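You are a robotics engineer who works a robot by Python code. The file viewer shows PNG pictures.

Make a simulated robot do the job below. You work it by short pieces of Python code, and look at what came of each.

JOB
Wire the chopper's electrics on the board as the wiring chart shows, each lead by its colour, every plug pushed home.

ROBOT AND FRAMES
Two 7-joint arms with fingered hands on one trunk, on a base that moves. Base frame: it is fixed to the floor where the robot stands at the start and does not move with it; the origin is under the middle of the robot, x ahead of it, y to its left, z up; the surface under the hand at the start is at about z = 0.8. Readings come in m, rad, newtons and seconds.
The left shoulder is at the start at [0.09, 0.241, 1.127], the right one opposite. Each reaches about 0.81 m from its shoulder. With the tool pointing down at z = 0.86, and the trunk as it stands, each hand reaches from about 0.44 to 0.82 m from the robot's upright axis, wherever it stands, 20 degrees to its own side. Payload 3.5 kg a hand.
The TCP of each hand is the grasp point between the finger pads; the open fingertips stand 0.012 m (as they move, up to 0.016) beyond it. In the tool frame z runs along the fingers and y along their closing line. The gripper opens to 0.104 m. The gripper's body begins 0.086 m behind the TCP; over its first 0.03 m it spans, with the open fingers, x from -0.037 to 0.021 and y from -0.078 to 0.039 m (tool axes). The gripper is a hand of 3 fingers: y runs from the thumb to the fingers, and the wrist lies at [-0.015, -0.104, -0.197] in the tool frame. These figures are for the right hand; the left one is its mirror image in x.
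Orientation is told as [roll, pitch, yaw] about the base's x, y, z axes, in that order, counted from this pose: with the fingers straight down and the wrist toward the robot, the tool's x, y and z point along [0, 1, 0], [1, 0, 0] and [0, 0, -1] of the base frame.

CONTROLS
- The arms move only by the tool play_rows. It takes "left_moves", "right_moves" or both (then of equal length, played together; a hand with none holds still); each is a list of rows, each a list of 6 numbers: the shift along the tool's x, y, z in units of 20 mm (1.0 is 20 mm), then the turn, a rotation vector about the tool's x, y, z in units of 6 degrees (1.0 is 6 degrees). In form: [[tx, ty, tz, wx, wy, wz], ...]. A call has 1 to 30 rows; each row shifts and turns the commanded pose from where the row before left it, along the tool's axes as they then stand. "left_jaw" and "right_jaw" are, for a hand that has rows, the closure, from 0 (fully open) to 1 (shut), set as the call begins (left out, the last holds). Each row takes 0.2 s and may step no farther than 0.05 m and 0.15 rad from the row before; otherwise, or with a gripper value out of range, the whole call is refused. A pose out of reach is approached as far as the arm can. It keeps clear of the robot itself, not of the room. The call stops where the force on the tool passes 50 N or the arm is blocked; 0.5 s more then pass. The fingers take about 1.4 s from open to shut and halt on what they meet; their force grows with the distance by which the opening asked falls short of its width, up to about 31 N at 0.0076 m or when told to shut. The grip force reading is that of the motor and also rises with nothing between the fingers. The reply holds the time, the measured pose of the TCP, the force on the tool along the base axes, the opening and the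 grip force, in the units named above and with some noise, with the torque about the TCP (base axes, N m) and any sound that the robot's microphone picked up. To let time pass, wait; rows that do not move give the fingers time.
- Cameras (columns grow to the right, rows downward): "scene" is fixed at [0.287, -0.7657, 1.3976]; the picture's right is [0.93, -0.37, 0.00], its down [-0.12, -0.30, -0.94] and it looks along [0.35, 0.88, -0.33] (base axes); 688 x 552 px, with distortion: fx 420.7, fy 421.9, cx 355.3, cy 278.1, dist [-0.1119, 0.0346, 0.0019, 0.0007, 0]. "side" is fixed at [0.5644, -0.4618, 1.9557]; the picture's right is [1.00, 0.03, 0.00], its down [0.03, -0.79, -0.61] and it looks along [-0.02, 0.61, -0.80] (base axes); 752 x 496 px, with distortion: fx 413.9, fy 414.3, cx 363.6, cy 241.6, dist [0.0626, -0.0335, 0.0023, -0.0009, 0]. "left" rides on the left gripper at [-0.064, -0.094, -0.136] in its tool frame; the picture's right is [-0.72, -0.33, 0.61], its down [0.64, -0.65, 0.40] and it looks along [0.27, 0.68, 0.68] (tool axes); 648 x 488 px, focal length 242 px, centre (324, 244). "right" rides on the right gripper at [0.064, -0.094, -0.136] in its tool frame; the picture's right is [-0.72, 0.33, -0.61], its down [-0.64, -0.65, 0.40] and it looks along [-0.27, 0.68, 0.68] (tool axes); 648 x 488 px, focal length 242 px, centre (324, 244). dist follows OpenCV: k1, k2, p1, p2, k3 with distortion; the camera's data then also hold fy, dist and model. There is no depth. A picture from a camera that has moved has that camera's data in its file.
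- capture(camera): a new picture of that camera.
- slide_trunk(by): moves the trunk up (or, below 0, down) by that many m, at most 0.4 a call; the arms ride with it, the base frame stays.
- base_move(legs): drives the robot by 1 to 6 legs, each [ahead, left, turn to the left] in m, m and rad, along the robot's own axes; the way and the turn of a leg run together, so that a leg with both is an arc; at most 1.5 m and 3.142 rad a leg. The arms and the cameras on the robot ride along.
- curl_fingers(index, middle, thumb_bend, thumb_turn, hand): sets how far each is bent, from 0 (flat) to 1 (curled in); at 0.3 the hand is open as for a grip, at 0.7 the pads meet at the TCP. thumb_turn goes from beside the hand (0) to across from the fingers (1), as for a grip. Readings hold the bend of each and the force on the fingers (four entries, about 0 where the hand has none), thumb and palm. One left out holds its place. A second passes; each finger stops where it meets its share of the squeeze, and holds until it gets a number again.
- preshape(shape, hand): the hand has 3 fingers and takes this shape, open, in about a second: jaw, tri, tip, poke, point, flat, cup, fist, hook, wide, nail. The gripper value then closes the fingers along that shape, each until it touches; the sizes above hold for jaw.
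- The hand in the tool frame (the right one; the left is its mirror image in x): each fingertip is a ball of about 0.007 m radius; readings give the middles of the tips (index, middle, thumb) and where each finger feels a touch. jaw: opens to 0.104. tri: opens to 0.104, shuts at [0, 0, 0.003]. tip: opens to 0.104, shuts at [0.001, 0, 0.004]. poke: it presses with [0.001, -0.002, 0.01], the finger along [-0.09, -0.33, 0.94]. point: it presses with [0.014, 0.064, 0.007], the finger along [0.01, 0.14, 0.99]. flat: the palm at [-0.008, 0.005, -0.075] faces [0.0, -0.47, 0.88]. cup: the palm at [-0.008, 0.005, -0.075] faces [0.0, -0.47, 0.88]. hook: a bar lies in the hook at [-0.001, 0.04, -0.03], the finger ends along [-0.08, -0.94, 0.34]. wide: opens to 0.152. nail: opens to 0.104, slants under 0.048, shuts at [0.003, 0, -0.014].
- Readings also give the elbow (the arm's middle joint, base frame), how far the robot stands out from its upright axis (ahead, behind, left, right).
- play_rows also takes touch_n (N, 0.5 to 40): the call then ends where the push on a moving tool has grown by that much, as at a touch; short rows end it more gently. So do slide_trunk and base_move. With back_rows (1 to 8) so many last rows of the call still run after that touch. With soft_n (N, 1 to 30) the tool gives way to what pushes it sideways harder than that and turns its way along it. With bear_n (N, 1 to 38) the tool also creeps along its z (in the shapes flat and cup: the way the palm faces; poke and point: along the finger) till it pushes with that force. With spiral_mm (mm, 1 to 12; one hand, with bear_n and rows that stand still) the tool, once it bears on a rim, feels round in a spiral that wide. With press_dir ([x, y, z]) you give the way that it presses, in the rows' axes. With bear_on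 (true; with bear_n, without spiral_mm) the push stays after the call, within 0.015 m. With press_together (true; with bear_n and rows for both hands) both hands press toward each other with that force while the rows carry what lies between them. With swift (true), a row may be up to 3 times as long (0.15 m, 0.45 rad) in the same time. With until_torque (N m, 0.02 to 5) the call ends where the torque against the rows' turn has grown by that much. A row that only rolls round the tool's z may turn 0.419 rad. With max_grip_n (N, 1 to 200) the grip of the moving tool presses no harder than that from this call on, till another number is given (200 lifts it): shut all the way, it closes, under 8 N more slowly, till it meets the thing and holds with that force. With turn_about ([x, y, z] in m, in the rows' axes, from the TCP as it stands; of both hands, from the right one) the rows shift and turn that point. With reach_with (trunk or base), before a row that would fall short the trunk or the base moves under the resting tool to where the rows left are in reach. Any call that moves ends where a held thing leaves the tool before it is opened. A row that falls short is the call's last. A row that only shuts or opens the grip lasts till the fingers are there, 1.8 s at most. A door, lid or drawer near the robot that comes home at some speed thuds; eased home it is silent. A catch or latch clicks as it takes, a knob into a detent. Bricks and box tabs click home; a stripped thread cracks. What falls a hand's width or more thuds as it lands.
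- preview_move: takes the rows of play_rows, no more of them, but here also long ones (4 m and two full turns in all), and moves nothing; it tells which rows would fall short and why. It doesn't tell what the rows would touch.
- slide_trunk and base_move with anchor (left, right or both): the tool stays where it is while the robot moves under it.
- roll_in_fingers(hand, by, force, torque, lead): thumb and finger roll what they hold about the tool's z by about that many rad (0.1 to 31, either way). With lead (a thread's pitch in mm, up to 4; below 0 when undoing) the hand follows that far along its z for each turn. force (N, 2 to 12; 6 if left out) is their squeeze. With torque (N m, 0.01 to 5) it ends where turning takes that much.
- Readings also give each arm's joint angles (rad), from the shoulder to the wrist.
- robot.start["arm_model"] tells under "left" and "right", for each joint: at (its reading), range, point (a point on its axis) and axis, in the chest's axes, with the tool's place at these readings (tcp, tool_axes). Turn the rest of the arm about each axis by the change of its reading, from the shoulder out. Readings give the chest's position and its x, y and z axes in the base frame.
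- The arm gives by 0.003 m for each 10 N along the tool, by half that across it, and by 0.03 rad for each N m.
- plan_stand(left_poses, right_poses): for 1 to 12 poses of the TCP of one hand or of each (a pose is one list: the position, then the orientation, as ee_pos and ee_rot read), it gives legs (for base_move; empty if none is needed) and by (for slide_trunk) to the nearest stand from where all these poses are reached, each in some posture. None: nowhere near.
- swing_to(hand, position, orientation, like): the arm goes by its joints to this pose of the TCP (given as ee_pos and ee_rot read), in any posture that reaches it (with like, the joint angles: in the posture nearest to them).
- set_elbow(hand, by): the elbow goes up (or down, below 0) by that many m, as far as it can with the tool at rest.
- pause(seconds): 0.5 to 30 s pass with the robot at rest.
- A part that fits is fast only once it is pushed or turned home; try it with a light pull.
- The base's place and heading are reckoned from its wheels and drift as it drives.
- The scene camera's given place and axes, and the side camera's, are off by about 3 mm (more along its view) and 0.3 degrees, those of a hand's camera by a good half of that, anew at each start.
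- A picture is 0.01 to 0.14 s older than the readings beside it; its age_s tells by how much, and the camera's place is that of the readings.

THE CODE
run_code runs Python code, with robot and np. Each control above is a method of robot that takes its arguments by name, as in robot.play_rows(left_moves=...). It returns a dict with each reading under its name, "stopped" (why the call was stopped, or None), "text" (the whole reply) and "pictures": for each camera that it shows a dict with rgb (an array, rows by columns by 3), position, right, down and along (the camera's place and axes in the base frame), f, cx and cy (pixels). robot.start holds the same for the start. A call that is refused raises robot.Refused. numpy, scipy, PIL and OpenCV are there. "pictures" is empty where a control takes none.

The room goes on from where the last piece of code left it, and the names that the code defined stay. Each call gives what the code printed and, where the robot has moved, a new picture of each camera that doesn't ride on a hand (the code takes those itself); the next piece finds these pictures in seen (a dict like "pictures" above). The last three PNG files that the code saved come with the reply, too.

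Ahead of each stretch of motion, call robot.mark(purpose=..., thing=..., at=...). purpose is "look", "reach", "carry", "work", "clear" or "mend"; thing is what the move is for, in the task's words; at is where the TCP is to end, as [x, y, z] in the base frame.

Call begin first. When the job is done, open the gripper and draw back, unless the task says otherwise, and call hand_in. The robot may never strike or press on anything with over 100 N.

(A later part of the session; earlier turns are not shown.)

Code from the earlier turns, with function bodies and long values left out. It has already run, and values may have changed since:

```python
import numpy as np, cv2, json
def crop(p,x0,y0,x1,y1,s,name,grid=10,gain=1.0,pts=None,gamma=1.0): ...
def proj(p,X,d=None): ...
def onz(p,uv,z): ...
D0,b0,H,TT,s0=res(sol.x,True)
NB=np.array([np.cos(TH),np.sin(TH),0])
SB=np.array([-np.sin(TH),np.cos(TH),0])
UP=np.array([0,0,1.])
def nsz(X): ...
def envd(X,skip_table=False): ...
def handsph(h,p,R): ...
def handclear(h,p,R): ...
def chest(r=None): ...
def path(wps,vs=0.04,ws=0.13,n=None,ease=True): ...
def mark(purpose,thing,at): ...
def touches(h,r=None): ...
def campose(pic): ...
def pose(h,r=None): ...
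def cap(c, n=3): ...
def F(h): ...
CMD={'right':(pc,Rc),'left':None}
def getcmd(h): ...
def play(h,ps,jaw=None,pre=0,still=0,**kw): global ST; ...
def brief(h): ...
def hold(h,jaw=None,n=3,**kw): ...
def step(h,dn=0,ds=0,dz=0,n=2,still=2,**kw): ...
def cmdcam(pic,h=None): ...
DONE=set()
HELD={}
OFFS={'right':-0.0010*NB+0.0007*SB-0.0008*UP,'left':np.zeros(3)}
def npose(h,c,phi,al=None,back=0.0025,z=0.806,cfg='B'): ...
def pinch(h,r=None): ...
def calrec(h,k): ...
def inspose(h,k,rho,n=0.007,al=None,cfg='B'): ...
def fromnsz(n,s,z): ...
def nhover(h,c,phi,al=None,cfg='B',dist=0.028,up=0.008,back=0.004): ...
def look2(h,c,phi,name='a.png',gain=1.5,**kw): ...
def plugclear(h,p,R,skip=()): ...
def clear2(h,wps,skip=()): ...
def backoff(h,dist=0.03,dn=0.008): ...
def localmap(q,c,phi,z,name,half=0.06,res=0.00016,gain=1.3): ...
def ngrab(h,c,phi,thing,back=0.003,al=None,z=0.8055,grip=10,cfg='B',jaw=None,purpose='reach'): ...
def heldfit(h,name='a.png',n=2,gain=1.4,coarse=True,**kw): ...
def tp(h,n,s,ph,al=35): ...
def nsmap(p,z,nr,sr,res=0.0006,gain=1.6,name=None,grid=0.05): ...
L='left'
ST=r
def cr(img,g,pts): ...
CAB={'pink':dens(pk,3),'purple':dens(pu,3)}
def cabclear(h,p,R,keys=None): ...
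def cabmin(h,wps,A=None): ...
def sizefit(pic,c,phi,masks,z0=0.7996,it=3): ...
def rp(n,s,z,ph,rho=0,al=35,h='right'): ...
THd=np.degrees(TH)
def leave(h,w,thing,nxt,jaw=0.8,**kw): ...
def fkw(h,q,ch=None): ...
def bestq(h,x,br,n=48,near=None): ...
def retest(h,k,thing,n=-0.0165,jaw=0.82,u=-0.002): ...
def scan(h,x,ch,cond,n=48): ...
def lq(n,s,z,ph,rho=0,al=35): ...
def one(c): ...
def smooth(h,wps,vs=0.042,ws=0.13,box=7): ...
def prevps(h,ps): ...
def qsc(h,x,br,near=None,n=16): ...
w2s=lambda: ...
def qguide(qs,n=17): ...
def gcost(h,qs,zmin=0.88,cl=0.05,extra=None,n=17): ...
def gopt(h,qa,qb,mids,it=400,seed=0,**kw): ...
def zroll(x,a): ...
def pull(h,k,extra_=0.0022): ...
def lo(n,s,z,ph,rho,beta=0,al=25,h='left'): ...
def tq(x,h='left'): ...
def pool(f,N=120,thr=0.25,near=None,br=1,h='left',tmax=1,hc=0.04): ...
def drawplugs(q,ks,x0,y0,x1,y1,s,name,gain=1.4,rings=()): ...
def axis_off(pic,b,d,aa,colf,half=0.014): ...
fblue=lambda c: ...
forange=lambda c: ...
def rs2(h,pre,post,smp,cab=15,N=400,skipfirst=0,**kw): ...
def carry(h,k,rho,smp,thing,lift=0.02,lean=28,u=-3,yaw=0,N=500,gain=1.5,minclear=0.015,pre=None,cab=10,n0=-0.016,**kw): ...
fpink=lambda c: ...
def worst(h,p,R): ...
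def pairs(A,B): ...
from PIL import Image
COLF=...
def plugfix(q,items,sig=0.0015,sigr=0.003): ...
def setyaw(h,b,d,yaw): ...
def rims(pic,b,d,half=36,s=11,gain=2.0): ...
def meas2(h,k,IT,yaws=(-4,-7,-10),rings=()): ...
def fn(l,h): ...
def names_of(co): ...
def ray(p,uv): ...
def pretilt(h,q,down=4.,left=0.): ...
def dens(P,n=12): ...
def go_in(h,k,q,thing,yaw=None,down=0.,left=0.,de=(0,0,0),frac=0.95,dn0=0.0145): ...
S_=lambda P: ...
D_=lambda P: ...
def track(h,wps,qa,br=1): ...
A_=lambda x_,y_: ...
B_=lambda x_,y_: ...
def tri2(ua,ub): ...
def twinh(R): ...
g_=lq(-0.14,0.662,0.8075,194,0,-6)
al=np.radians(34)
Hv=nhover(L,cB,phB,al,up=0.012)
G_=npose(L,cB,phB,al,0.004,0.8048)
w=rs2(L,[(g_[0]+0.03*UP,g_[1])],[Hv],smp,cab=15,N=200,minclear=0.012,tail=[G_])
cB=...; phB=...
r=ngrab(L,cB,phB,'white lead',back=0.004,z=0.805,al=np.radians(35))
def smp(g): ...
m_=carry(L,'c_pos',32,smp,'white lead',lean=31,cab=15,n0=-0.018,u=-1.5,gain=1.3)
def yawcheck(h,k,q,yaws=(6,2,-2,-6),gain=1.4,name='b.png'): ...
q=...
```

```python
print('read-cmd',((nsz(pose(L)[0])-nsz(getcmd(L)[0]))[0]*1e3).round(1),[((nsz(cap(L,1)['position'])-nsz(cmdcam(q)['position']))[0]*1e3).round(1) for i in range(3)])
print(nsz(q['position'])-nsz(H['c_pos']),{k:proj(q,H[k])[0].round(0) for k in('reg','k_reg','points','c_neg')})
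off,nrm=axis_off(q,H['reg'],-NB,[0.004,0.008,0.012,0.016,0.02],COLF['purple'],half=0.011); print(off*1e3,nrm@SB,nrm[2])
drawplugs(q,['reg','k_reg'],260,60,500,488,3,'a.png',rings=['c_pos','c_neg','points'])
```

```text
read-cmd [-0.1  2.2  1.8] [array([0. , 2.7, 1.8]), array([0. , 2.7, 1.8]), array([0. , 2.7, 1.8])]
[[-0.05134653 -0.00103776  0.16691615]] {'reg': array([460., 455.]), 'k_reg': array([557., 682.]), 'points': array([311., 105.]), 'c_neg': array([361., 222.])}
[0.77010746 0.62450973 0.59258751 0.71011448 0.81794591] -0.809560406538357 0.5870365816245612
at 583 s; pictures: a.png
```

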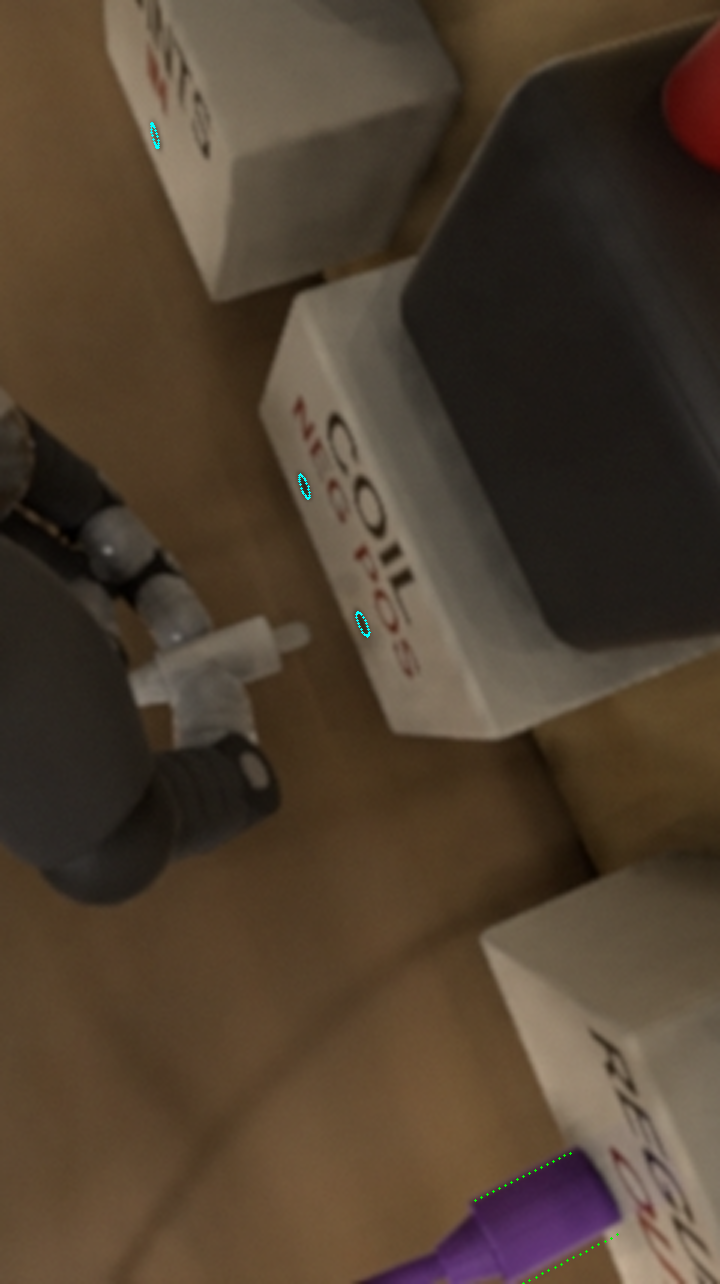

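```python
ok=go_in(L,'c_pos',q,'white lead',yaw=-1.8,down=3.0,left=2.5,de=(0,0,-0.3))
```

```text
e [-15.3   3.    1.1] [-1.9  0.1]
clear 11.2 80.4 every row is in reach
t 584.9 left pos [0.6251, 0.4408, 0.8487] F(n,s,z) [-5.7 -0.  -0.9] w 0.0069 gf 11.6 touch [[-3.1, 5.0, -12.3], None, [-3.2, -7.8, -12.9]] []
   ff [7.5, 0.1, 0.1, 0.0, 7.4, 0.1]
{'h': 'left', 'k': 'c_pos', 'cmd': array([-23. ,  -4. ,   2.7]), 'meas': array([-21.7,  -1.2,   4.1]), 'F': array([-5.7, -0. , -0.9])}
t 586.9 left pos [0.6334, 0.4425, 0.8492] F(n,s,z) [-18.9   1.3   1.6] w 0.0061 gf 29.7 touch [[-2.6, 4.7, -10.0], None, [-3.7, -7.2, -11.1]] ['heard: snap']
{'h': 'left', 'k': 'c_pos', 'cmd': array([-11.5,  -3.7,   1.5]), 'meas': array([-15.6,  -0.8,   2.4]), 'F': array([-18.9,   1.3,   1.6])}
t 587.8 left pos [0.6297, 0.4433, 0.8476] F(n,s,z) [-5.2  3.  -5.2] w 0.0054 gf 15.1 touch [[-13.6, 4.2, -6.1], None, [-6.2, -7.2, -10.6]] []
{'h': 'left', 'k': 'c_pos', 'cmd': array([-14.2,  -1.8,   3.4]), 'meas': array([-13.8,   2.1,   2.2]), 'F': array([-5.2,  3. , -5.2])}
t 588.8 left pos [0.6277, 0.4429, 0.8475] F(n,s,z) [ 2.8  0.4 -2.5] w 0.0054 gf 14.1 touch [[-8.7, 4.9, -8.3], None, [-6.7, -7.0, -11.3]] []
{'h': 'left', 'k': 'c_pos', 'cmd': array([-19.9,  -2.3,   2.6]), 'meas': array([-17.5,  -0.1,   2.8]), 'F': array([ 2.8,  0.4, -2.5])}
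held True
at 589 s; pictures: scene, side, a.png
```

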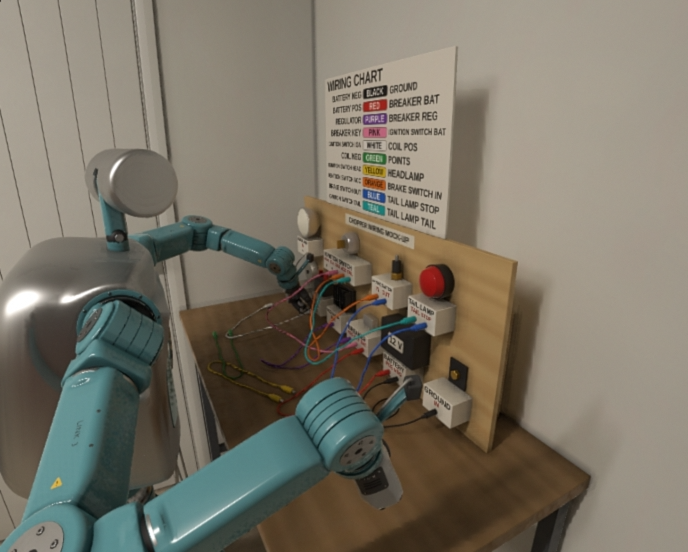

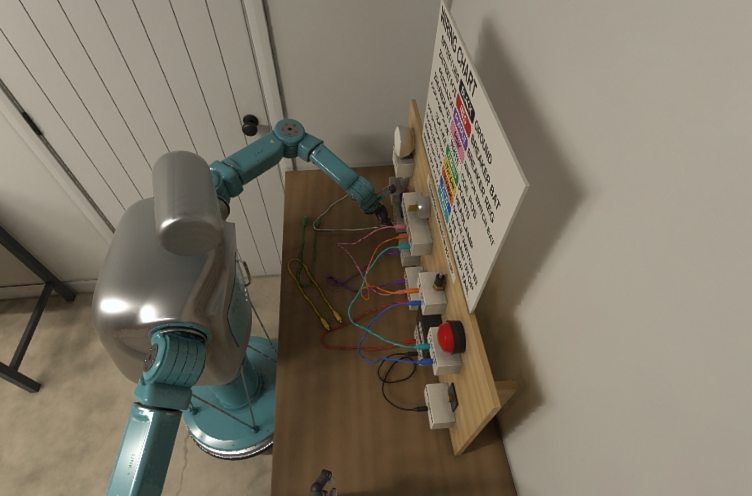

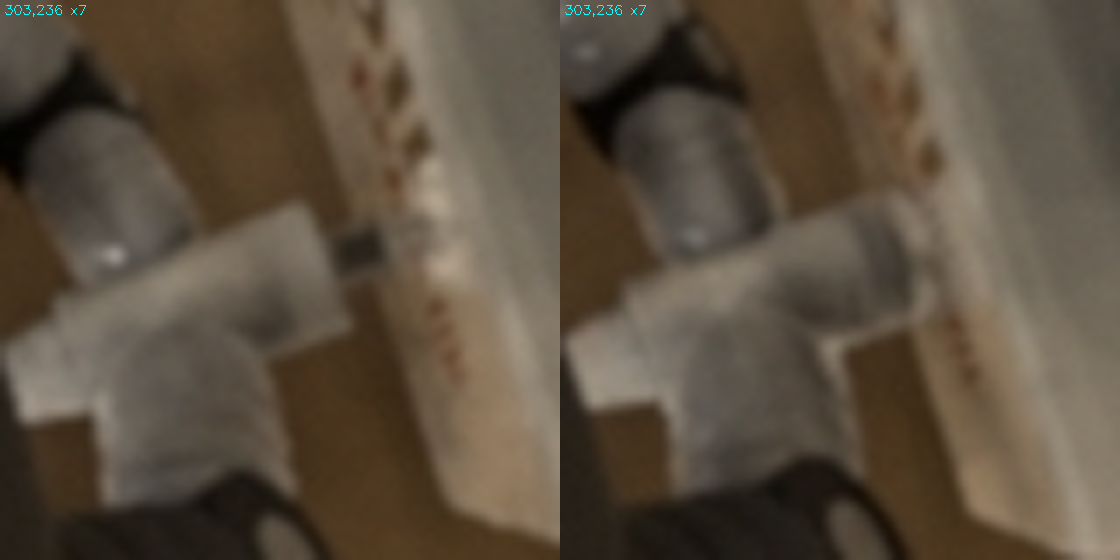

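```python
CMD[L]=(CMD[L][0]+0.0005*NB+0.0022*SB+0.0013*UP,CMD[L][1]); OFFS[L]=-0.001*NB+0.001*SB-0.0007*UP
def pull(h,k,extra_=None):
    f=F(h); step(h,dn=max(-0.0145,0.00047*(f[0]-4.5)),ds=0.0002*f[1],dz=0.0002*f[2],n=2,still=0,max_grip_n=14); calrec(h,k)
    if F(h)[0]<1.8 and touches(h) is not None: step(h,dn=0.0005*(F(h)[0]-4),n=2,still=0,max_grip_n=14); calrec(h,k)
    if F(h)[0]>1.5 and touches(h) is not None: DONE.add(k)
    return k in DONE
pd_=cap('side',4); ps_=cap('scene',4); nsmap(ps_,0.806,(-0.40,0.0),(0.36,0.8),res=0.0006,name='a.png',grid=0.02); nsmap(pd_,0.806,(-0.40,0.0),(0.36,0.8),res=0.0006,name='b.png',grid=0.02)
pl=cap(L,3); Image.fromarray(np.clip(pl['rgb']*1.3,0,255).astype(np.uint8)).resize((1296,976),Image.LANCZOS).save('c.png')
```

```text
at 589 s; pictures: a.png, b.png, c.png
```

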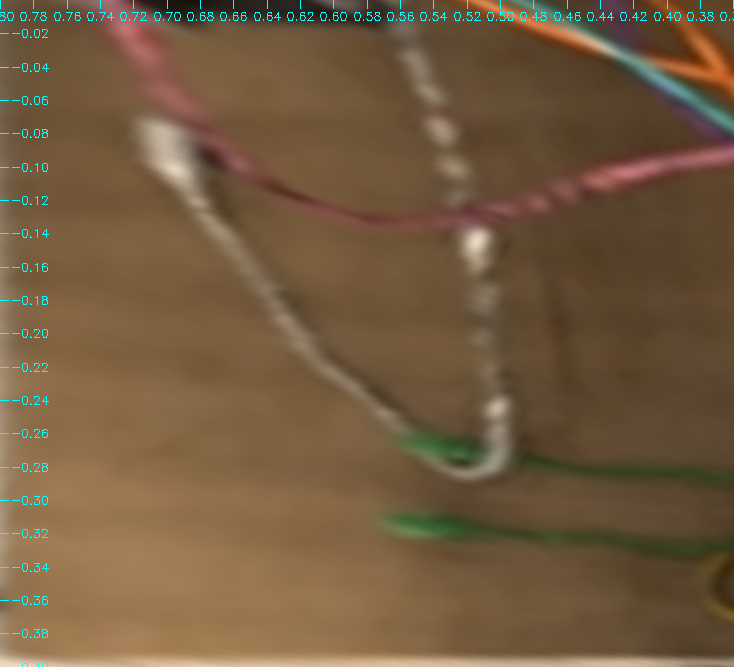

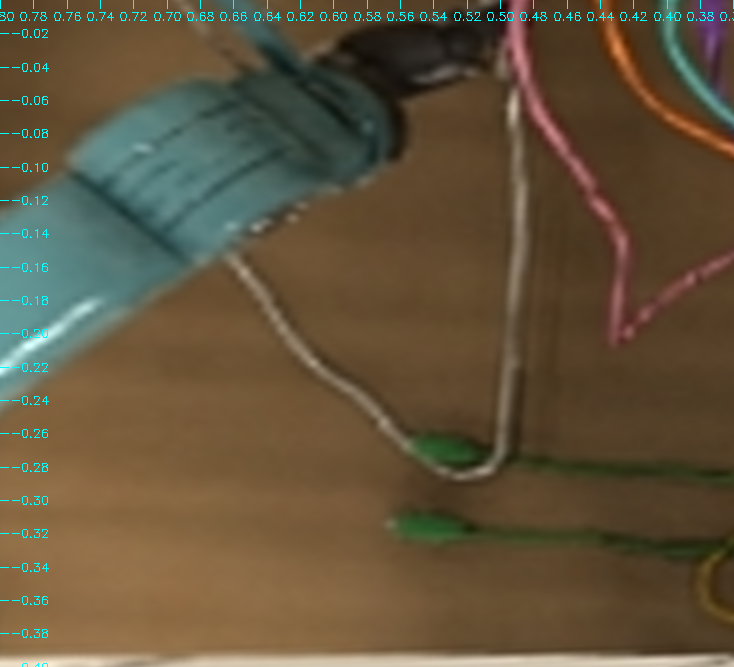

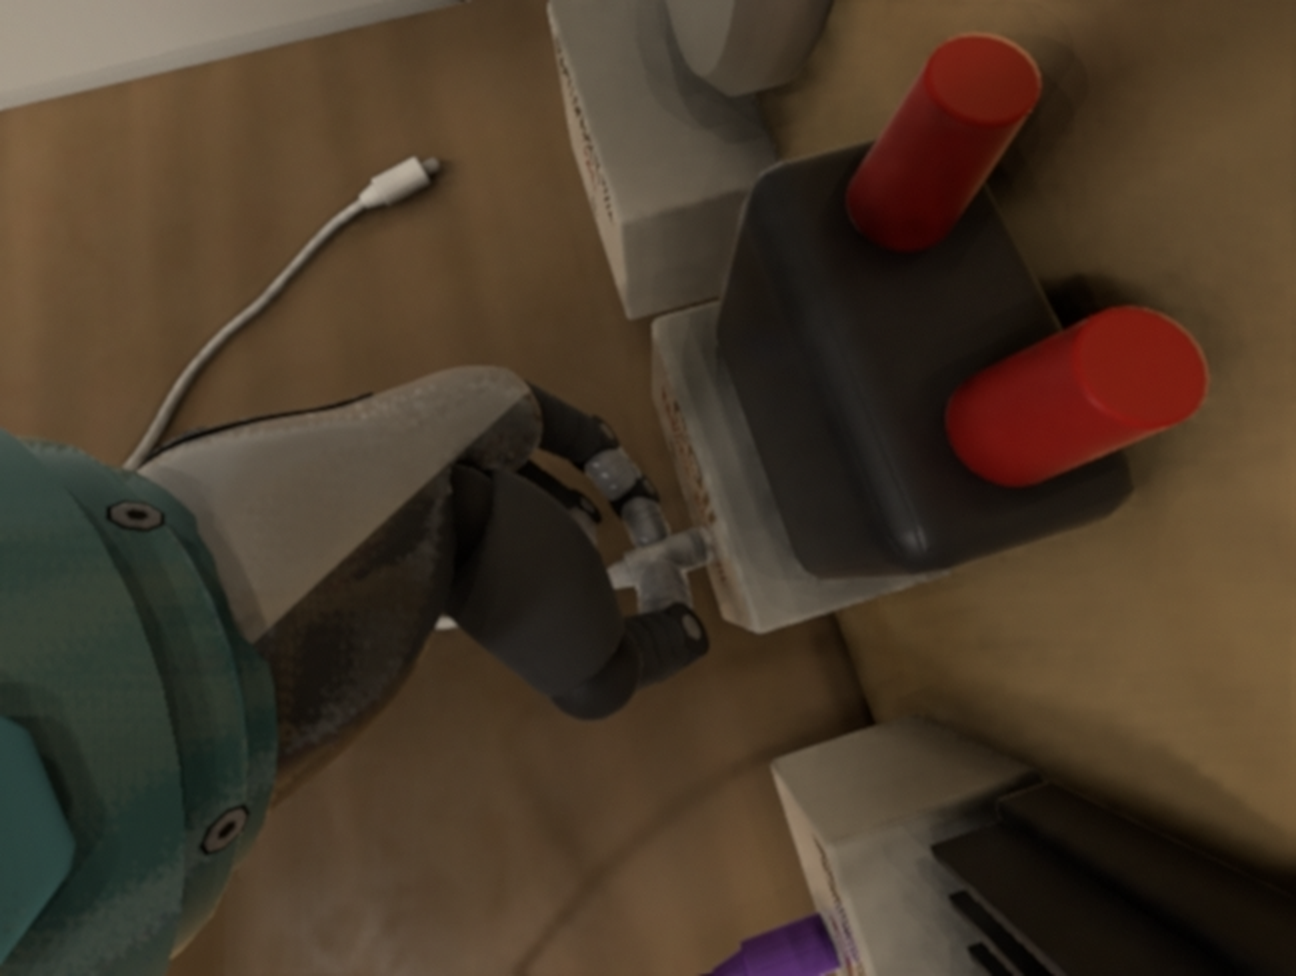

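```python
X_=onz(cmdcam(pl),(200,90),0.806); print(nsz(X_)); cA,phA,q=look2(L,X_[:2],22+THd,gain=1.3,name='b.png'); print(nsz(np.r_[cA[:2],0.8]),phA-THd)
al=np.radians(30); Hv=nhover(L,cA,phA,al,up=0.012); G_=npose(L,cA,phA,al,0.004,0.8058); X,r_=handsph(L,*G_); print(qsc(L,G_,1)[0],np.sort(envd(X,True)-r_)[:2])
def smp(g): return [lq(g.uniform(-.11,-.08),g.uniform(.56,.62),g.uniform(.87,.9),g.uniform(0,20),g.uniform(8,26),32)]
w=rs2(L,[backoff(L)],[Hv],smp,cab=15,N=200,minclear=0.012,tail=[G_],skip=('c_pos',))
if w and abs(phA-THd-22)<15:
    leave(L,w,'white lead','white lead',jaw=0.80); cA,phA,q=look2(L,cA,phA,gain=1.3); print(nsz(np.r_[cA[:2],0.8]),phA-THd,'read-cmd',((nsz(pose(L)[0])-nsz(getcmd(L)[0]))[0]*1e3).round(1))
```

```text
[[-0.090834    0.69726364  0.806     ]]
plug [0.5244 0.6767 0.8061] phi 24.2 pitch -0.1 n 70 mad 0.15
[[-0.0911735   0.69511681  0.8       ]] 17.52966500862827
0.3615956560217559 [0.05839741 0.08434605]
60 keep off the loops
try 1 rows 9 [([-0.079, 0.608, 0.861], [17.0, 13.0])]
t 592.1 left pos [0.5134, 0.6721, 0.8257] F(n,s,z) [-0.1  0.5  0.1] w 0.021 gf 0.0 touch None []
[1.817, 1.175, -2.087, 1.728, -2.403, 1.433, -0.274]
plug [0.5264 0.6777 0.8062] phi 22.9 pitch 0.0 n 53 mad 0.13
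[[-0.08910448  0.69590659  0.8       ]] 16.283978936674586 read-cmd [ 1.4 -1.6 -0.2]
at 592 s; pictures: scene, side, b.png, a.png
```

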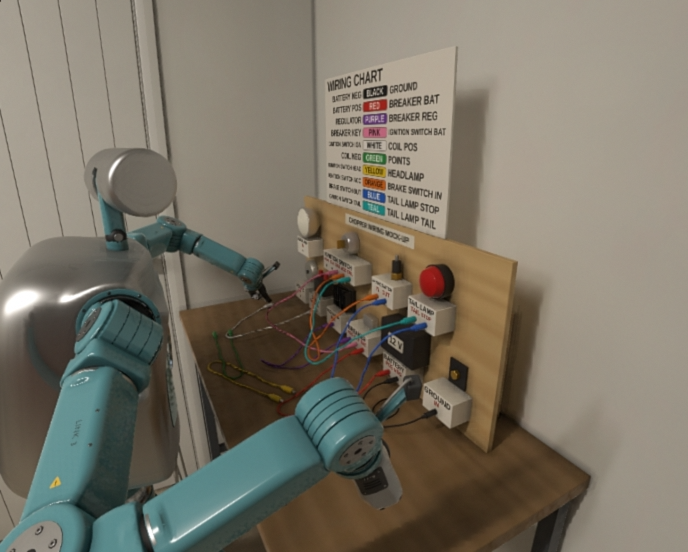

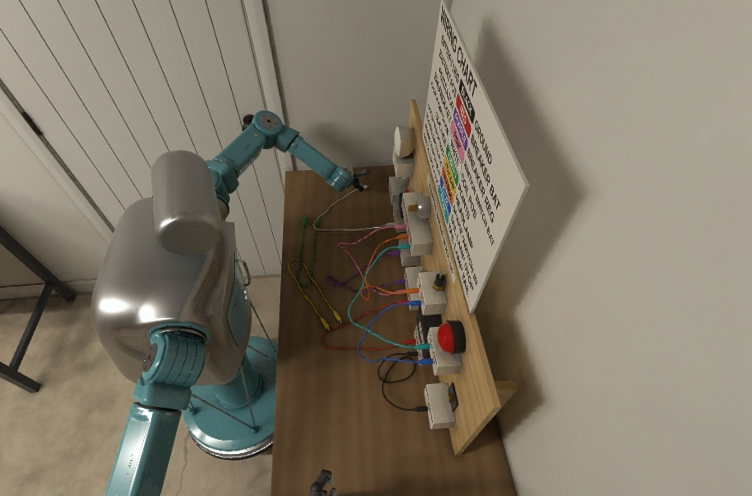

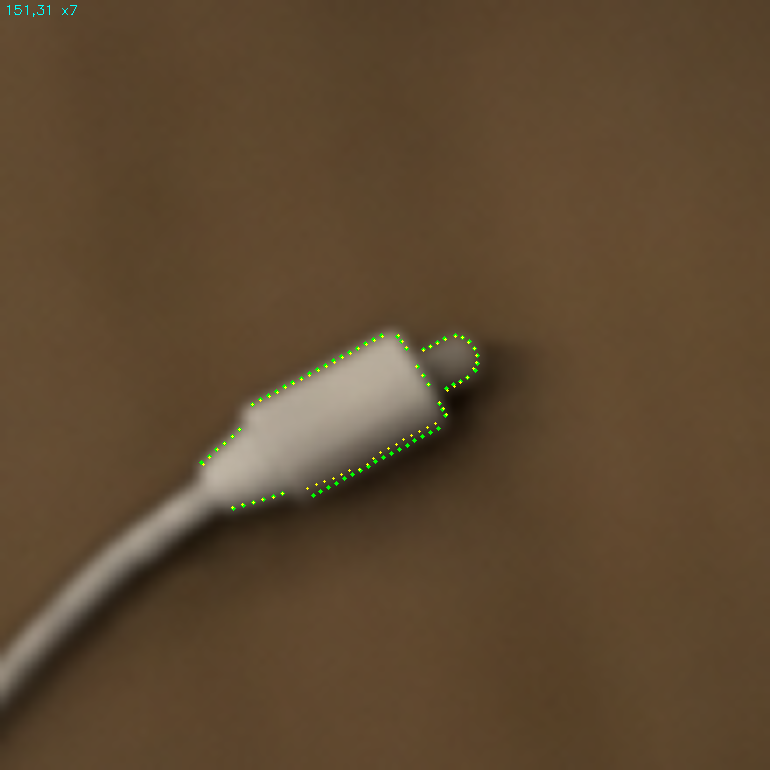

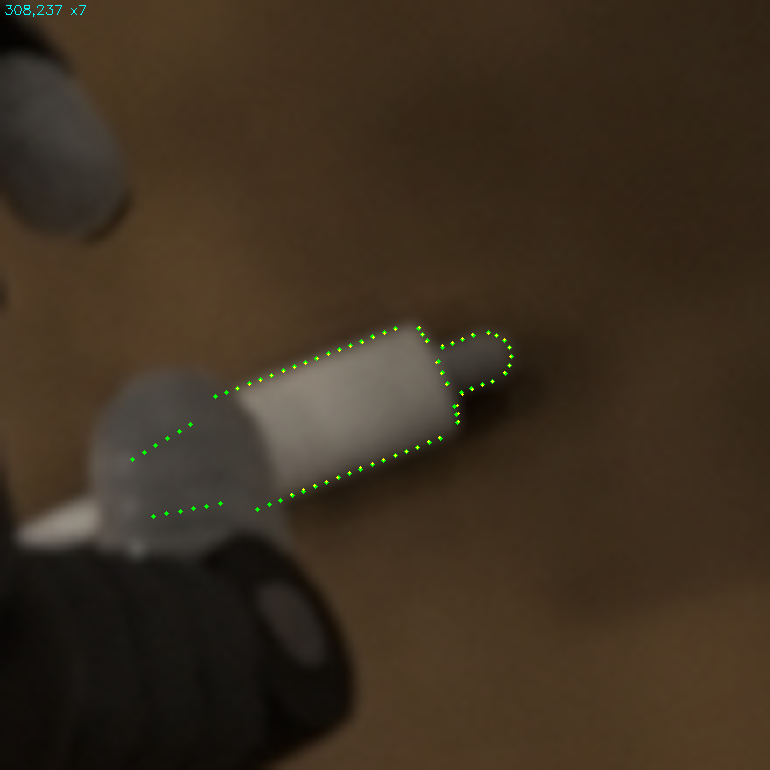

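```python
r=ngrab(L,cA,phA,'white lead',back=0.004,z=0.8058,al=np.radians(31))
b,d=heldfit(L,gain=1.3,name='c.png'); lev=(b-pinch(L))@d; m_=None
if touches(L) is not None and 0.021<lev<0.029:
    def smp(g): return [lq(g.uniform(-.14,-.11),g.uniform(.56,.62),g.uniform(.92,.98),g.uniform(0,18),g.uniform(15,35),31),lq(g.uniform(-.13,-.10),g.uniform(.39,.43),g.uniform(1.03,1.06),g.uniform(-8,8),g.uniform(48,60),31)]
    m_=carry(L,'i_ign',58,smp,'white lead',lean=29,cab=15,n0=-0.02,u=-2,yaw=-1,gain=1.3)
    if m_: e,q,o=m_; yawcheck(L,'i_ign',q); print('read-cmd',((nsz(pose(L)[0])-nsz(getcmd(L)[0]))[0]*1e3).round(1))
```

```text
t 593.6 left pos [0.5313, 0.6783, 0.7945] F(n,s,z) [-1.   0.   6.9] w 0.0214 gf 0.1 touch [[3.4, 20.8, -7.7], [12.4, -0.1, -24.2], [1.3, -21.7, -7.2]] []
   ff [3.1, 0.7, 0.1, 0.1, 2.8, 0.0] pinch z 0.8074
t 594.9 left pos [0.5297, 0.6783, 0.7942] F(n,s,z) [0.6 1.  3.5] w 0.0109 gf 9.9 touch [[-1.6, 7.7, -11.4], None, [-0.8, -9.0, -14.0]] []
   ff [8.4, 0.0, 0.1, 0.0, 7.2, 0.0] tips [[-2.4, 10.5, -15.0], [-3.0, -12.2, -16.4]]
ball [-22.7   0.5  -3.3] yaw 3.0 (prior -0.4) pitch 7.7 lever 22.8 u -1.5 dy 0.2 n 49 mad 0.18 
at home: hc 6.3 pc 20.1 {'pink': 32, 'purple': 139, 'blue': 258, 'orange': 55, 'teal': 92} start {'pink': 179, 'purple': 227, 'blue': 467, 'orange': 260, 'teal': 299} post {'pink': 28, 'purple': 141, 'blue': 258, 'orange': 60, 'teal': 90}
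60 keep off the loops
try 1 rows 15 [([-0.114, 0.585, 0.92], [17.0, 17.0]), ([-0.103, 0.406, 1.032], [8.0, 50.0])]
clear 32 21 cables 24
t 598.4 left pos [0.6215, 0.3178, 1.0271] F(n,s,z) [-0.5 -0.2 -0.1] w 0.0073 gf 5.5 touch [[-2.8, 5.3, -12.7], None, [-2.7, -7.3, -12.3]] []
[2.03, 0.883, -1.67, 1.792, -1.522, 1.171, -0.248]
holes {'i_head': [0.1, 0.3], 'i_ign': [-0.0, -0.0]} true-cmd [-0.2  0.4  0.5]
ball [-23.2  -2.3  -1.9] yaw -1.9 (prior -2.1) pitch 5.5 lever 23.3 u -3.6 dy -0.2 n 44 mad 0.20 
ball-hole [-18.    0.5   1.1] axis s,z deg [4.2 3.7]
6 [-17.   -2.   -4.4] [-1.9 -9.3]
2 [-17.5  -0.7  -1.5] [ 1.2 -2.7]
-2 [-18.    0.5   1.2] [4.2 3.8]
-6 [-18.5   1.7   3.8] [ 7.2 10.4]
read-cmd [ 1.  -0.5  1.3]
at 601 s; pictures: scene, side, c.png, a.png, b.png
```

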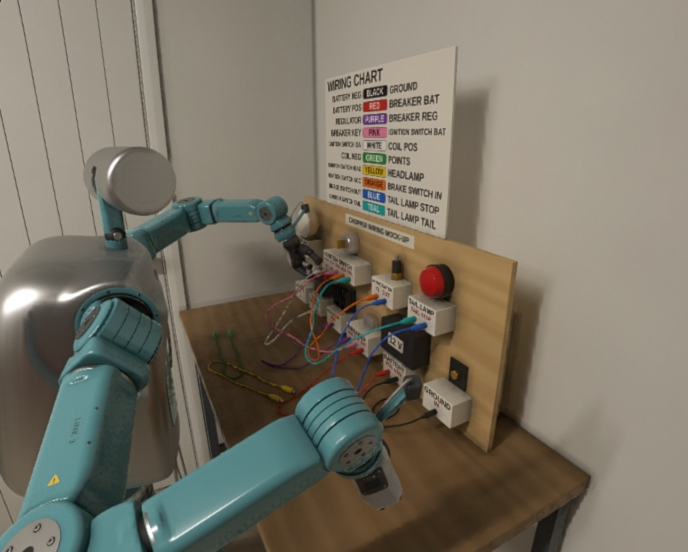

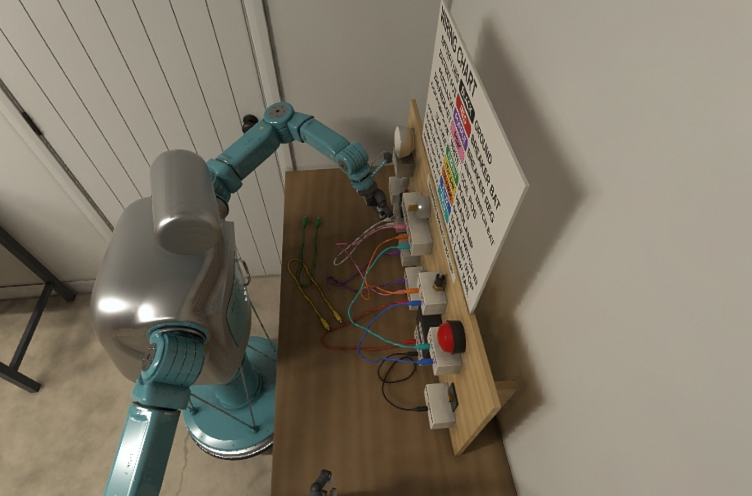

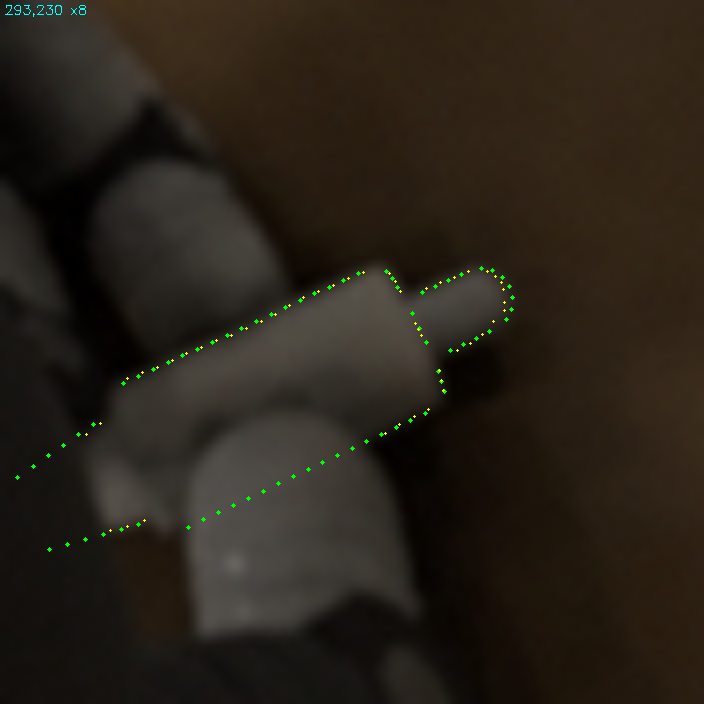

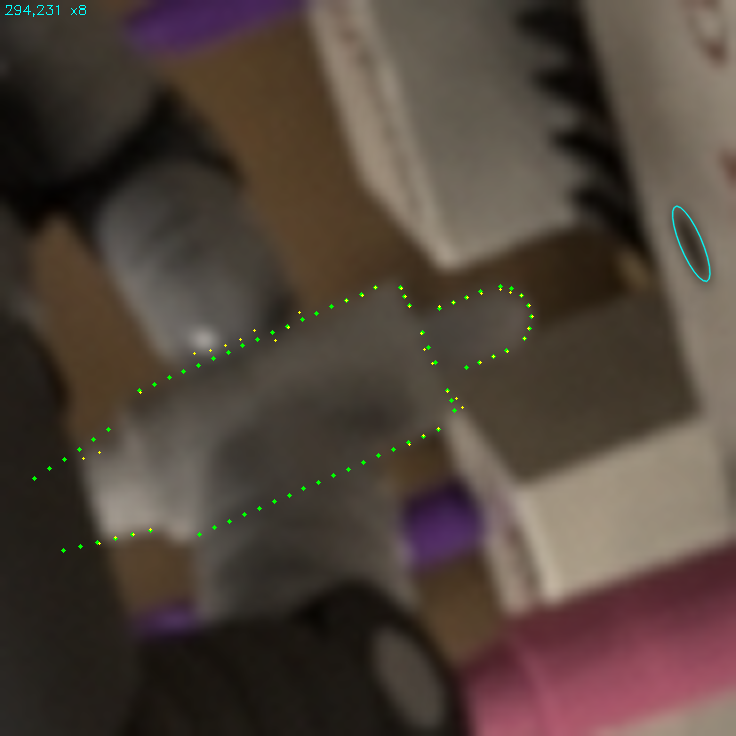

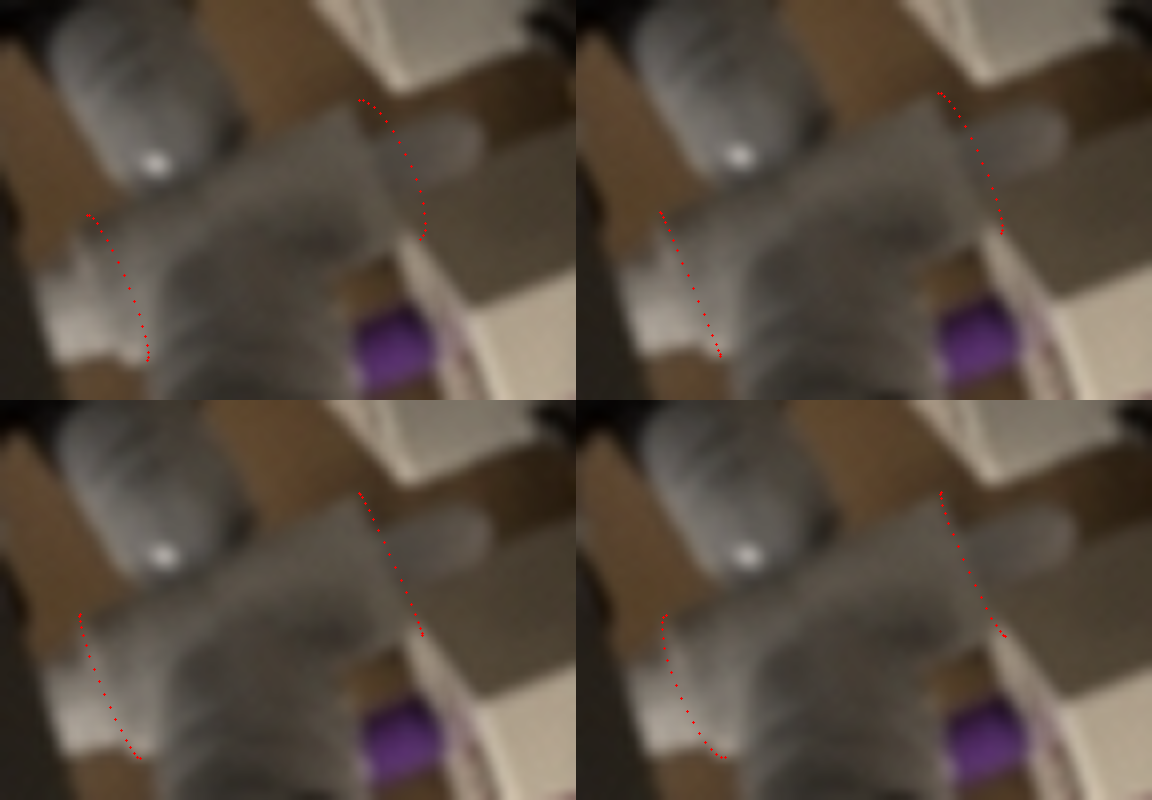

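```python
ok=go_in(L,'i_ign',q,'white lead',yaw=-1.6,down=3.5,left=1.5,de=(0,0,-0.2))
```

```text
e [-17.9   0.4   0.7] [3.9 3.2]
clear 4.2 21.8 every row is in reach
t 603.0 left pos [0.6395, 0.3191, 1.0287] F(n,s,z) [-3.   0.4  0.3] w 0.0069 gf 11.8 touch [[-3.1, 4.8, -10.7], None, [-4.8, -6.6, -12.4]] []
   ff [7.5, 0.0, 0.0, 0.1, 7.0, 0.1]
{'h': 'left', 'k': 'i_ign', 'cmd': array([-20.2,   2.4,   2.4]), 'meas': array([-20.8,   2.5,   4.9]), 'F': array([-3. ,  0.4,  0.3])}
t 604.1 left pos [0.6489, 0.3204, 1.0294] F(n,s,z) [-16.9   0.1   1.4] w 0.0055 gf 30.4 touch [[-3.0, 5.3, -9.8], None, [-5.5, -6.4, -10.4]] ['heard: snap']
{'h': 'left', 'k': 'i_ign', 'cmd': array([-7.3,  2.1,  1.8]), 'meas': array([-13.4,   1.4,   4. ]), 'F': array([-16.9,   0.1,   1.4])}
t 604.9 left pos [0.647, 0.3198, 1.0287] F(n,s,z) [ 2.7 -2.7 -0.1] w 0.0055 gf 15.3 touch [[-2.6, 5.2, -10.1], None, [-3.9, -6.9, -11.1]] []
{'h': 'left', 'k': 'i_ign', 'cmd': array([-16. ,   2. ,   3.1]), 'meas': array([-13.9,   2.1,   4.5]), 'F': array([ 2.7, -2.7, -0.1])}
held True
at 605 s; pictures: scene, side, a.png
```

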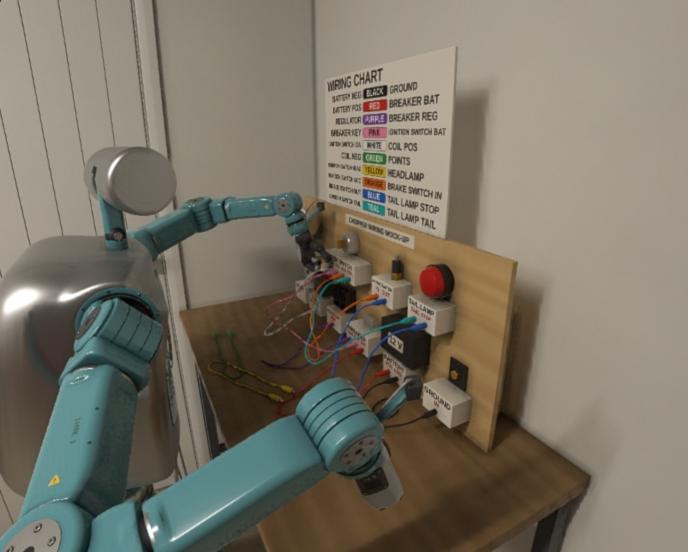

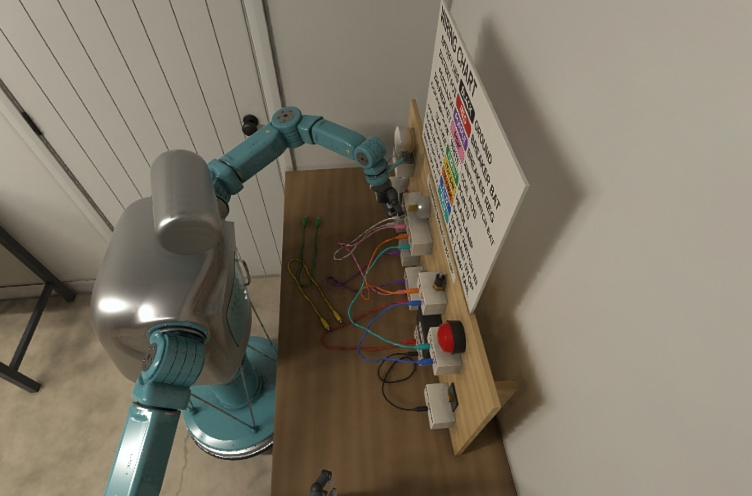

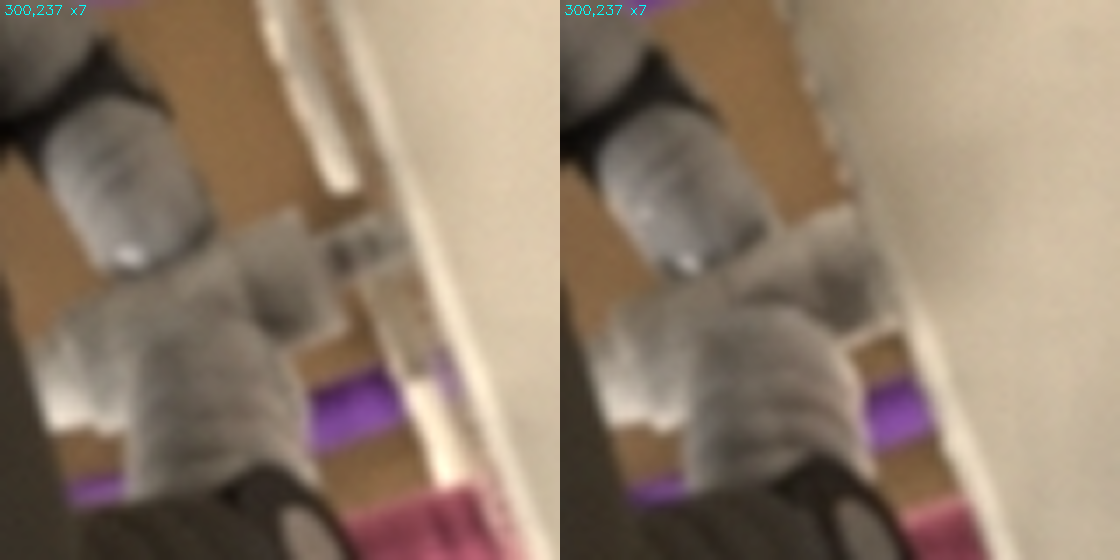

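```python
pd_=cap('side',4); ps_=cap('scene',4); nsmap(pd_,0.806,(-0.40,-0.1),(0.2,0.62),res=0.0005,name='a.png',grid=0.02)
crop(ps_,240,255,350,375,7,'b.png',gain=1.6,grid=10); crop(pd_,320,195,420,305,8,'c.png',gain=1.6,grid=10)
```

```text
at 605 s; pictures: a.png, b.png, c.png
```

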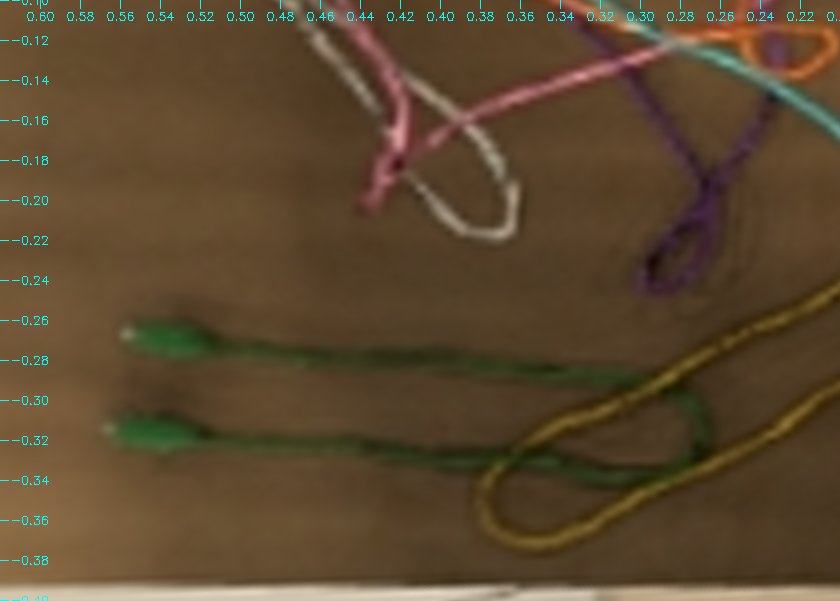

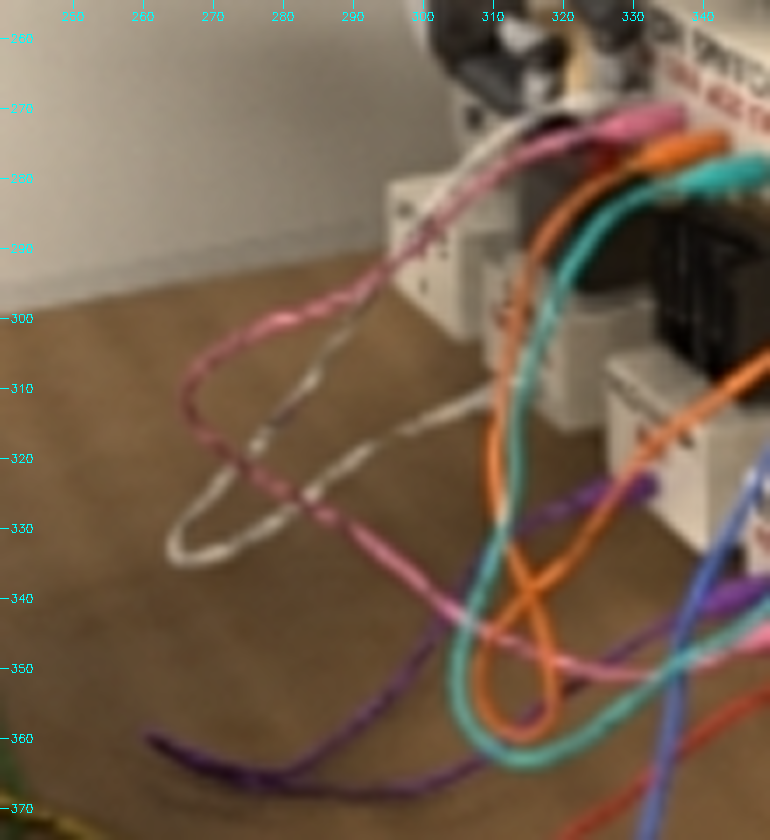

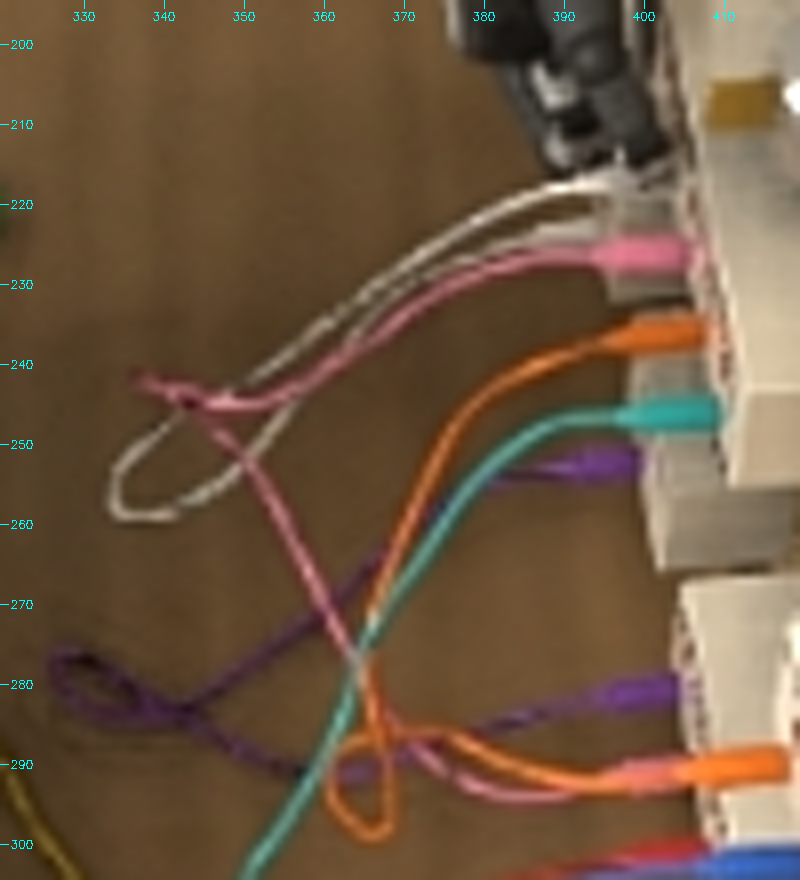

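```python
A_=lambda x_,y_:(320+x_/8-.44,195+y_/8-.44); B_=lambda x_,y_:(240+x_/7-.43,255+y_/7-.43)
print(tri2(A_(113,510),B_(175,555)),tri2(A_(138,380),B_(190,395)),tri2(A_(430,245),B_(430,215)),tri2(A_(330,320),B_(330,340)),tri2(A_(300,400),B_(330,480)))
CAB['white']=dens([(-0.04,0.336,1.034),(-0.07,0.338,1.02),(-0.10,0.335,0.99),(-0.15,0.33,0.93),(-0.19,0.325,0.885),(-0.212,0.32,0.86),(-0.19,0.33,0.845),(-0.14,0.38,0.845),(-0.09,0.435,0.85),(-0.04,0.455,0.858)])
ch=chest()
for nm,(n_,s_,ph) in(('near board',(-0.2695,0.537,84)),('near robot',(-0.316,0.544,86))):
    for al in(25,30,35):
        for dp in(0,12):
            h_,P_=tp(L,n_,s_,ph+dp,al); print(nm,al,dp,'%.2f/%.2f'%(qsc(L,P_,1)[0],qsc(L,P_,-1)[0]),cabclear(L,*P_,keys=('pink','white')))
for k,rhos in(('c_neg',(25,35,45)),('points',(0,20,35))):
    for al in(28,31,34): print(k,al,' | '.join('%d: %.2f/%.2f hc %.0f pc %.0f cab %d'%(rho,qsc(L,P_,1,n=12)[0],qsc(L,P_,-1,n=12)[0],handclear(L,*P_)*1e3,min(99,plugclear(L,*P_)*1e3),min(cabclear(L,*P_).values())) for rho in rhos for P_ in[inspose(L,k,rho,n=0.004,al=np.radians(al))]))
```

```text
(array([-0.216,  0.311,  0.887]), np.float64(0.0018)) (array([-0.201,  0.33 ,  0.945]), np.float64(0.0009)) (array([-0.09 ,  0.348,  0.993]), np.float64(0.0027)) (array([-0.129,  0.357,  0.943]), np.float64(0.0079)) (array([-0.137,  0.361,  0.882]), np.float64(0.0026))
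near board 25 0 0.31/0.31 {'pink': 48, 'white': 56}
near board 25 12 0.32/0.32 {'pink': 73, 'white': 71}
near board 30 0 0.25/0.25 {'pink': 33, 'white': 43}
near board 30 12 0.29/0.29 {'pink': 59, 'white': 57}
near board 35 0 0.19/0.19 {'pink': 18, 'white': 30}
near board 35 12 0.23/0.23 {'pink': 46, 'white': 44}
near robot 25 0 0.25/0.25 {'pink': 57, 'white': 83}
near robot 25 12 0.22/0.22 {'pink': 76, 'white': 94}
near robot 30 0 0.30/0.30 {'pink': 42, 'white': 69}
near robot 30 12 0.27/0.27 {'pink': 61, 'white': 80}
near robot 35 0 0.24/0.24 {'pink': 27, 'white': 56}
near robot 35 12 0.30/0.30 {'pink': 47, 'white': 66}
c_neg 28 25: 0.59/0.44 hc 10 pc 4 cab 17 | 35: 0.53/0.53 hc 2 pc 9 cab 21 | 45: 0.51/0.51 hc -5 pc 14 cab 26
c_neg 31 25: 0.66/0.46 hc 11 pc 3 cab 17 | 35: 0.59/0.54 hc 8 pc 9 cab 21 | 45: 0.58/0.57 hc 2 pc 14 cab 25
c_neg 34 25: 0.61/0.48 hc 11 pc 3 cab 16 | 35: 0.66/0.49 hc 11 pc 9 cab 21 | 45: 0.64/0.51 hc 9 pc 14 cab 25
points 28 0: 0.40/0.46 hc 6 pc 85 cab 92 | 20: 0.51/0.52 hc -5 pc 99 cab 108 | 35: 0.51/0.52 hc -5 pc 99 cab 114
points 31 0: 0.35/0.43 hc 11 pc 85 cab 91 | 20: 0.58/0.58 hc 2 pc 99 cab 108 | 35: 0.56/0.56 hc 2 pc 99 cab 114
points 34 0: 0.30/0.46 hc 11 pc 85 cab 91 | 20: 0.60/0.59 hc 9 pc 99 cab 108 | 35: 0.54/0.55 hc 9 pc 99 cab 114
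at 605 s; pictures: none, as the robot has not moved
```

```python
CAB['pink']=dens([(-0.04,0.3,1.034),(-0.074,0.305,1.023),(-0.12,0.305,0.99),(-0.16,0.31,0.965),(-0.201,0.33,0.945),(-0.175,0.31,0.91),(-0.15,0.27,0.88),(-0.117,0.231,0.86),(-0.098,0.192,0.863),(-0.06,0.183,0.863)])
CAB['white']=dens([(-0.04,0.336,1.034),(-0.07,0.34,1.02),(-0.09,0.348,0.993),(-0.129,0.35,0.945),(-0.18,0.335,0.905),(-0.216,0.311,0.887),(-0.18,0.325,0.878),(-0.137,0.361,0.875),(-0.09,0.435,0.858),(-0.04,0.455,0.858)])
cG=fromnsz(-0.2695,0.535,0)[:2]; phG=84+THd; al=np.radians(35); Hv=nhover(L,cG,phG+4,al,up=0.012); G_=npose(L,cG,phG+4,al,0.004,0.8058); print(cabclear(L,*Hv))
def smp(g): return [lq(g.uniform(-.17,-.11),g.uniform(.44,.52),g.uniform(1.02,1.08),g.uniform(10,45),g.uniform(40,60),32),lq(g.uniform(-.27,-.22),g.uniform(.53,.6),g.uniform(.89,.97),g.uniform(55,90),g.uniform(10,40),34)]
w=rs2(L,[backoff(L)],[Hv],smp,cab=12,N=400,minclear=0.012,tail=[G_],skip=('i_ign',))
if w:
    print([min(cabclear(L,*x_).values()) for x_ in path([getcmd(L)]+w,ease=False)])
    leave(L,w,'white lead','green lead',jaw=0.80); cG,phG,q=look2(L,cG,phG,gain=1.6); print(nsz(np.r_[cG[:2],0.8]),phG-THd,'read-cmd',((nsz(pose(L)[0])-nsz(getcmd(L)[0]))[0]*1e3).round(1)); localmap(q,cG,phG,0.806,'b.png',half=0.07,res=0.0002,gain=1.6)
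```

```text
{'pink': 24, 'purple': 121, 'blue': 297, 'orange': 102, 'teal': 134, 'white': 17}
60 keep off the loops
try 1 rows 18 [([-0.112, 0.489, 1.04], [37.0, 45.0]), ([-0.25, 0.571, 0.883], [82.0, 15.0])]
[18, 32, 51, 74, 97, 118, 137, 150, 162, 174, 179, 162, 140, 115, 88, 56, 17]
t 610.0 left pos [0.3679, 0.4814, 0.8266] F(n,s,z) [-0.1  0.3  1.1] w 0.0208 gf 0.1 touch None []
[1.808, 0.775, -2.119, 1.831, -1.382, 1.864, 1.213]
plug [0.3642 0.4981 0.8062] phi 87.5 pitch 0.1 n 52 mad 0.16
[[-0.27107772  0.53631004  0.8       ]] 80.82984889922247 read-cmd [ 1.2 -1.  -0.3]
at 610 s; pictures: scene, side, a.png, b.png
```

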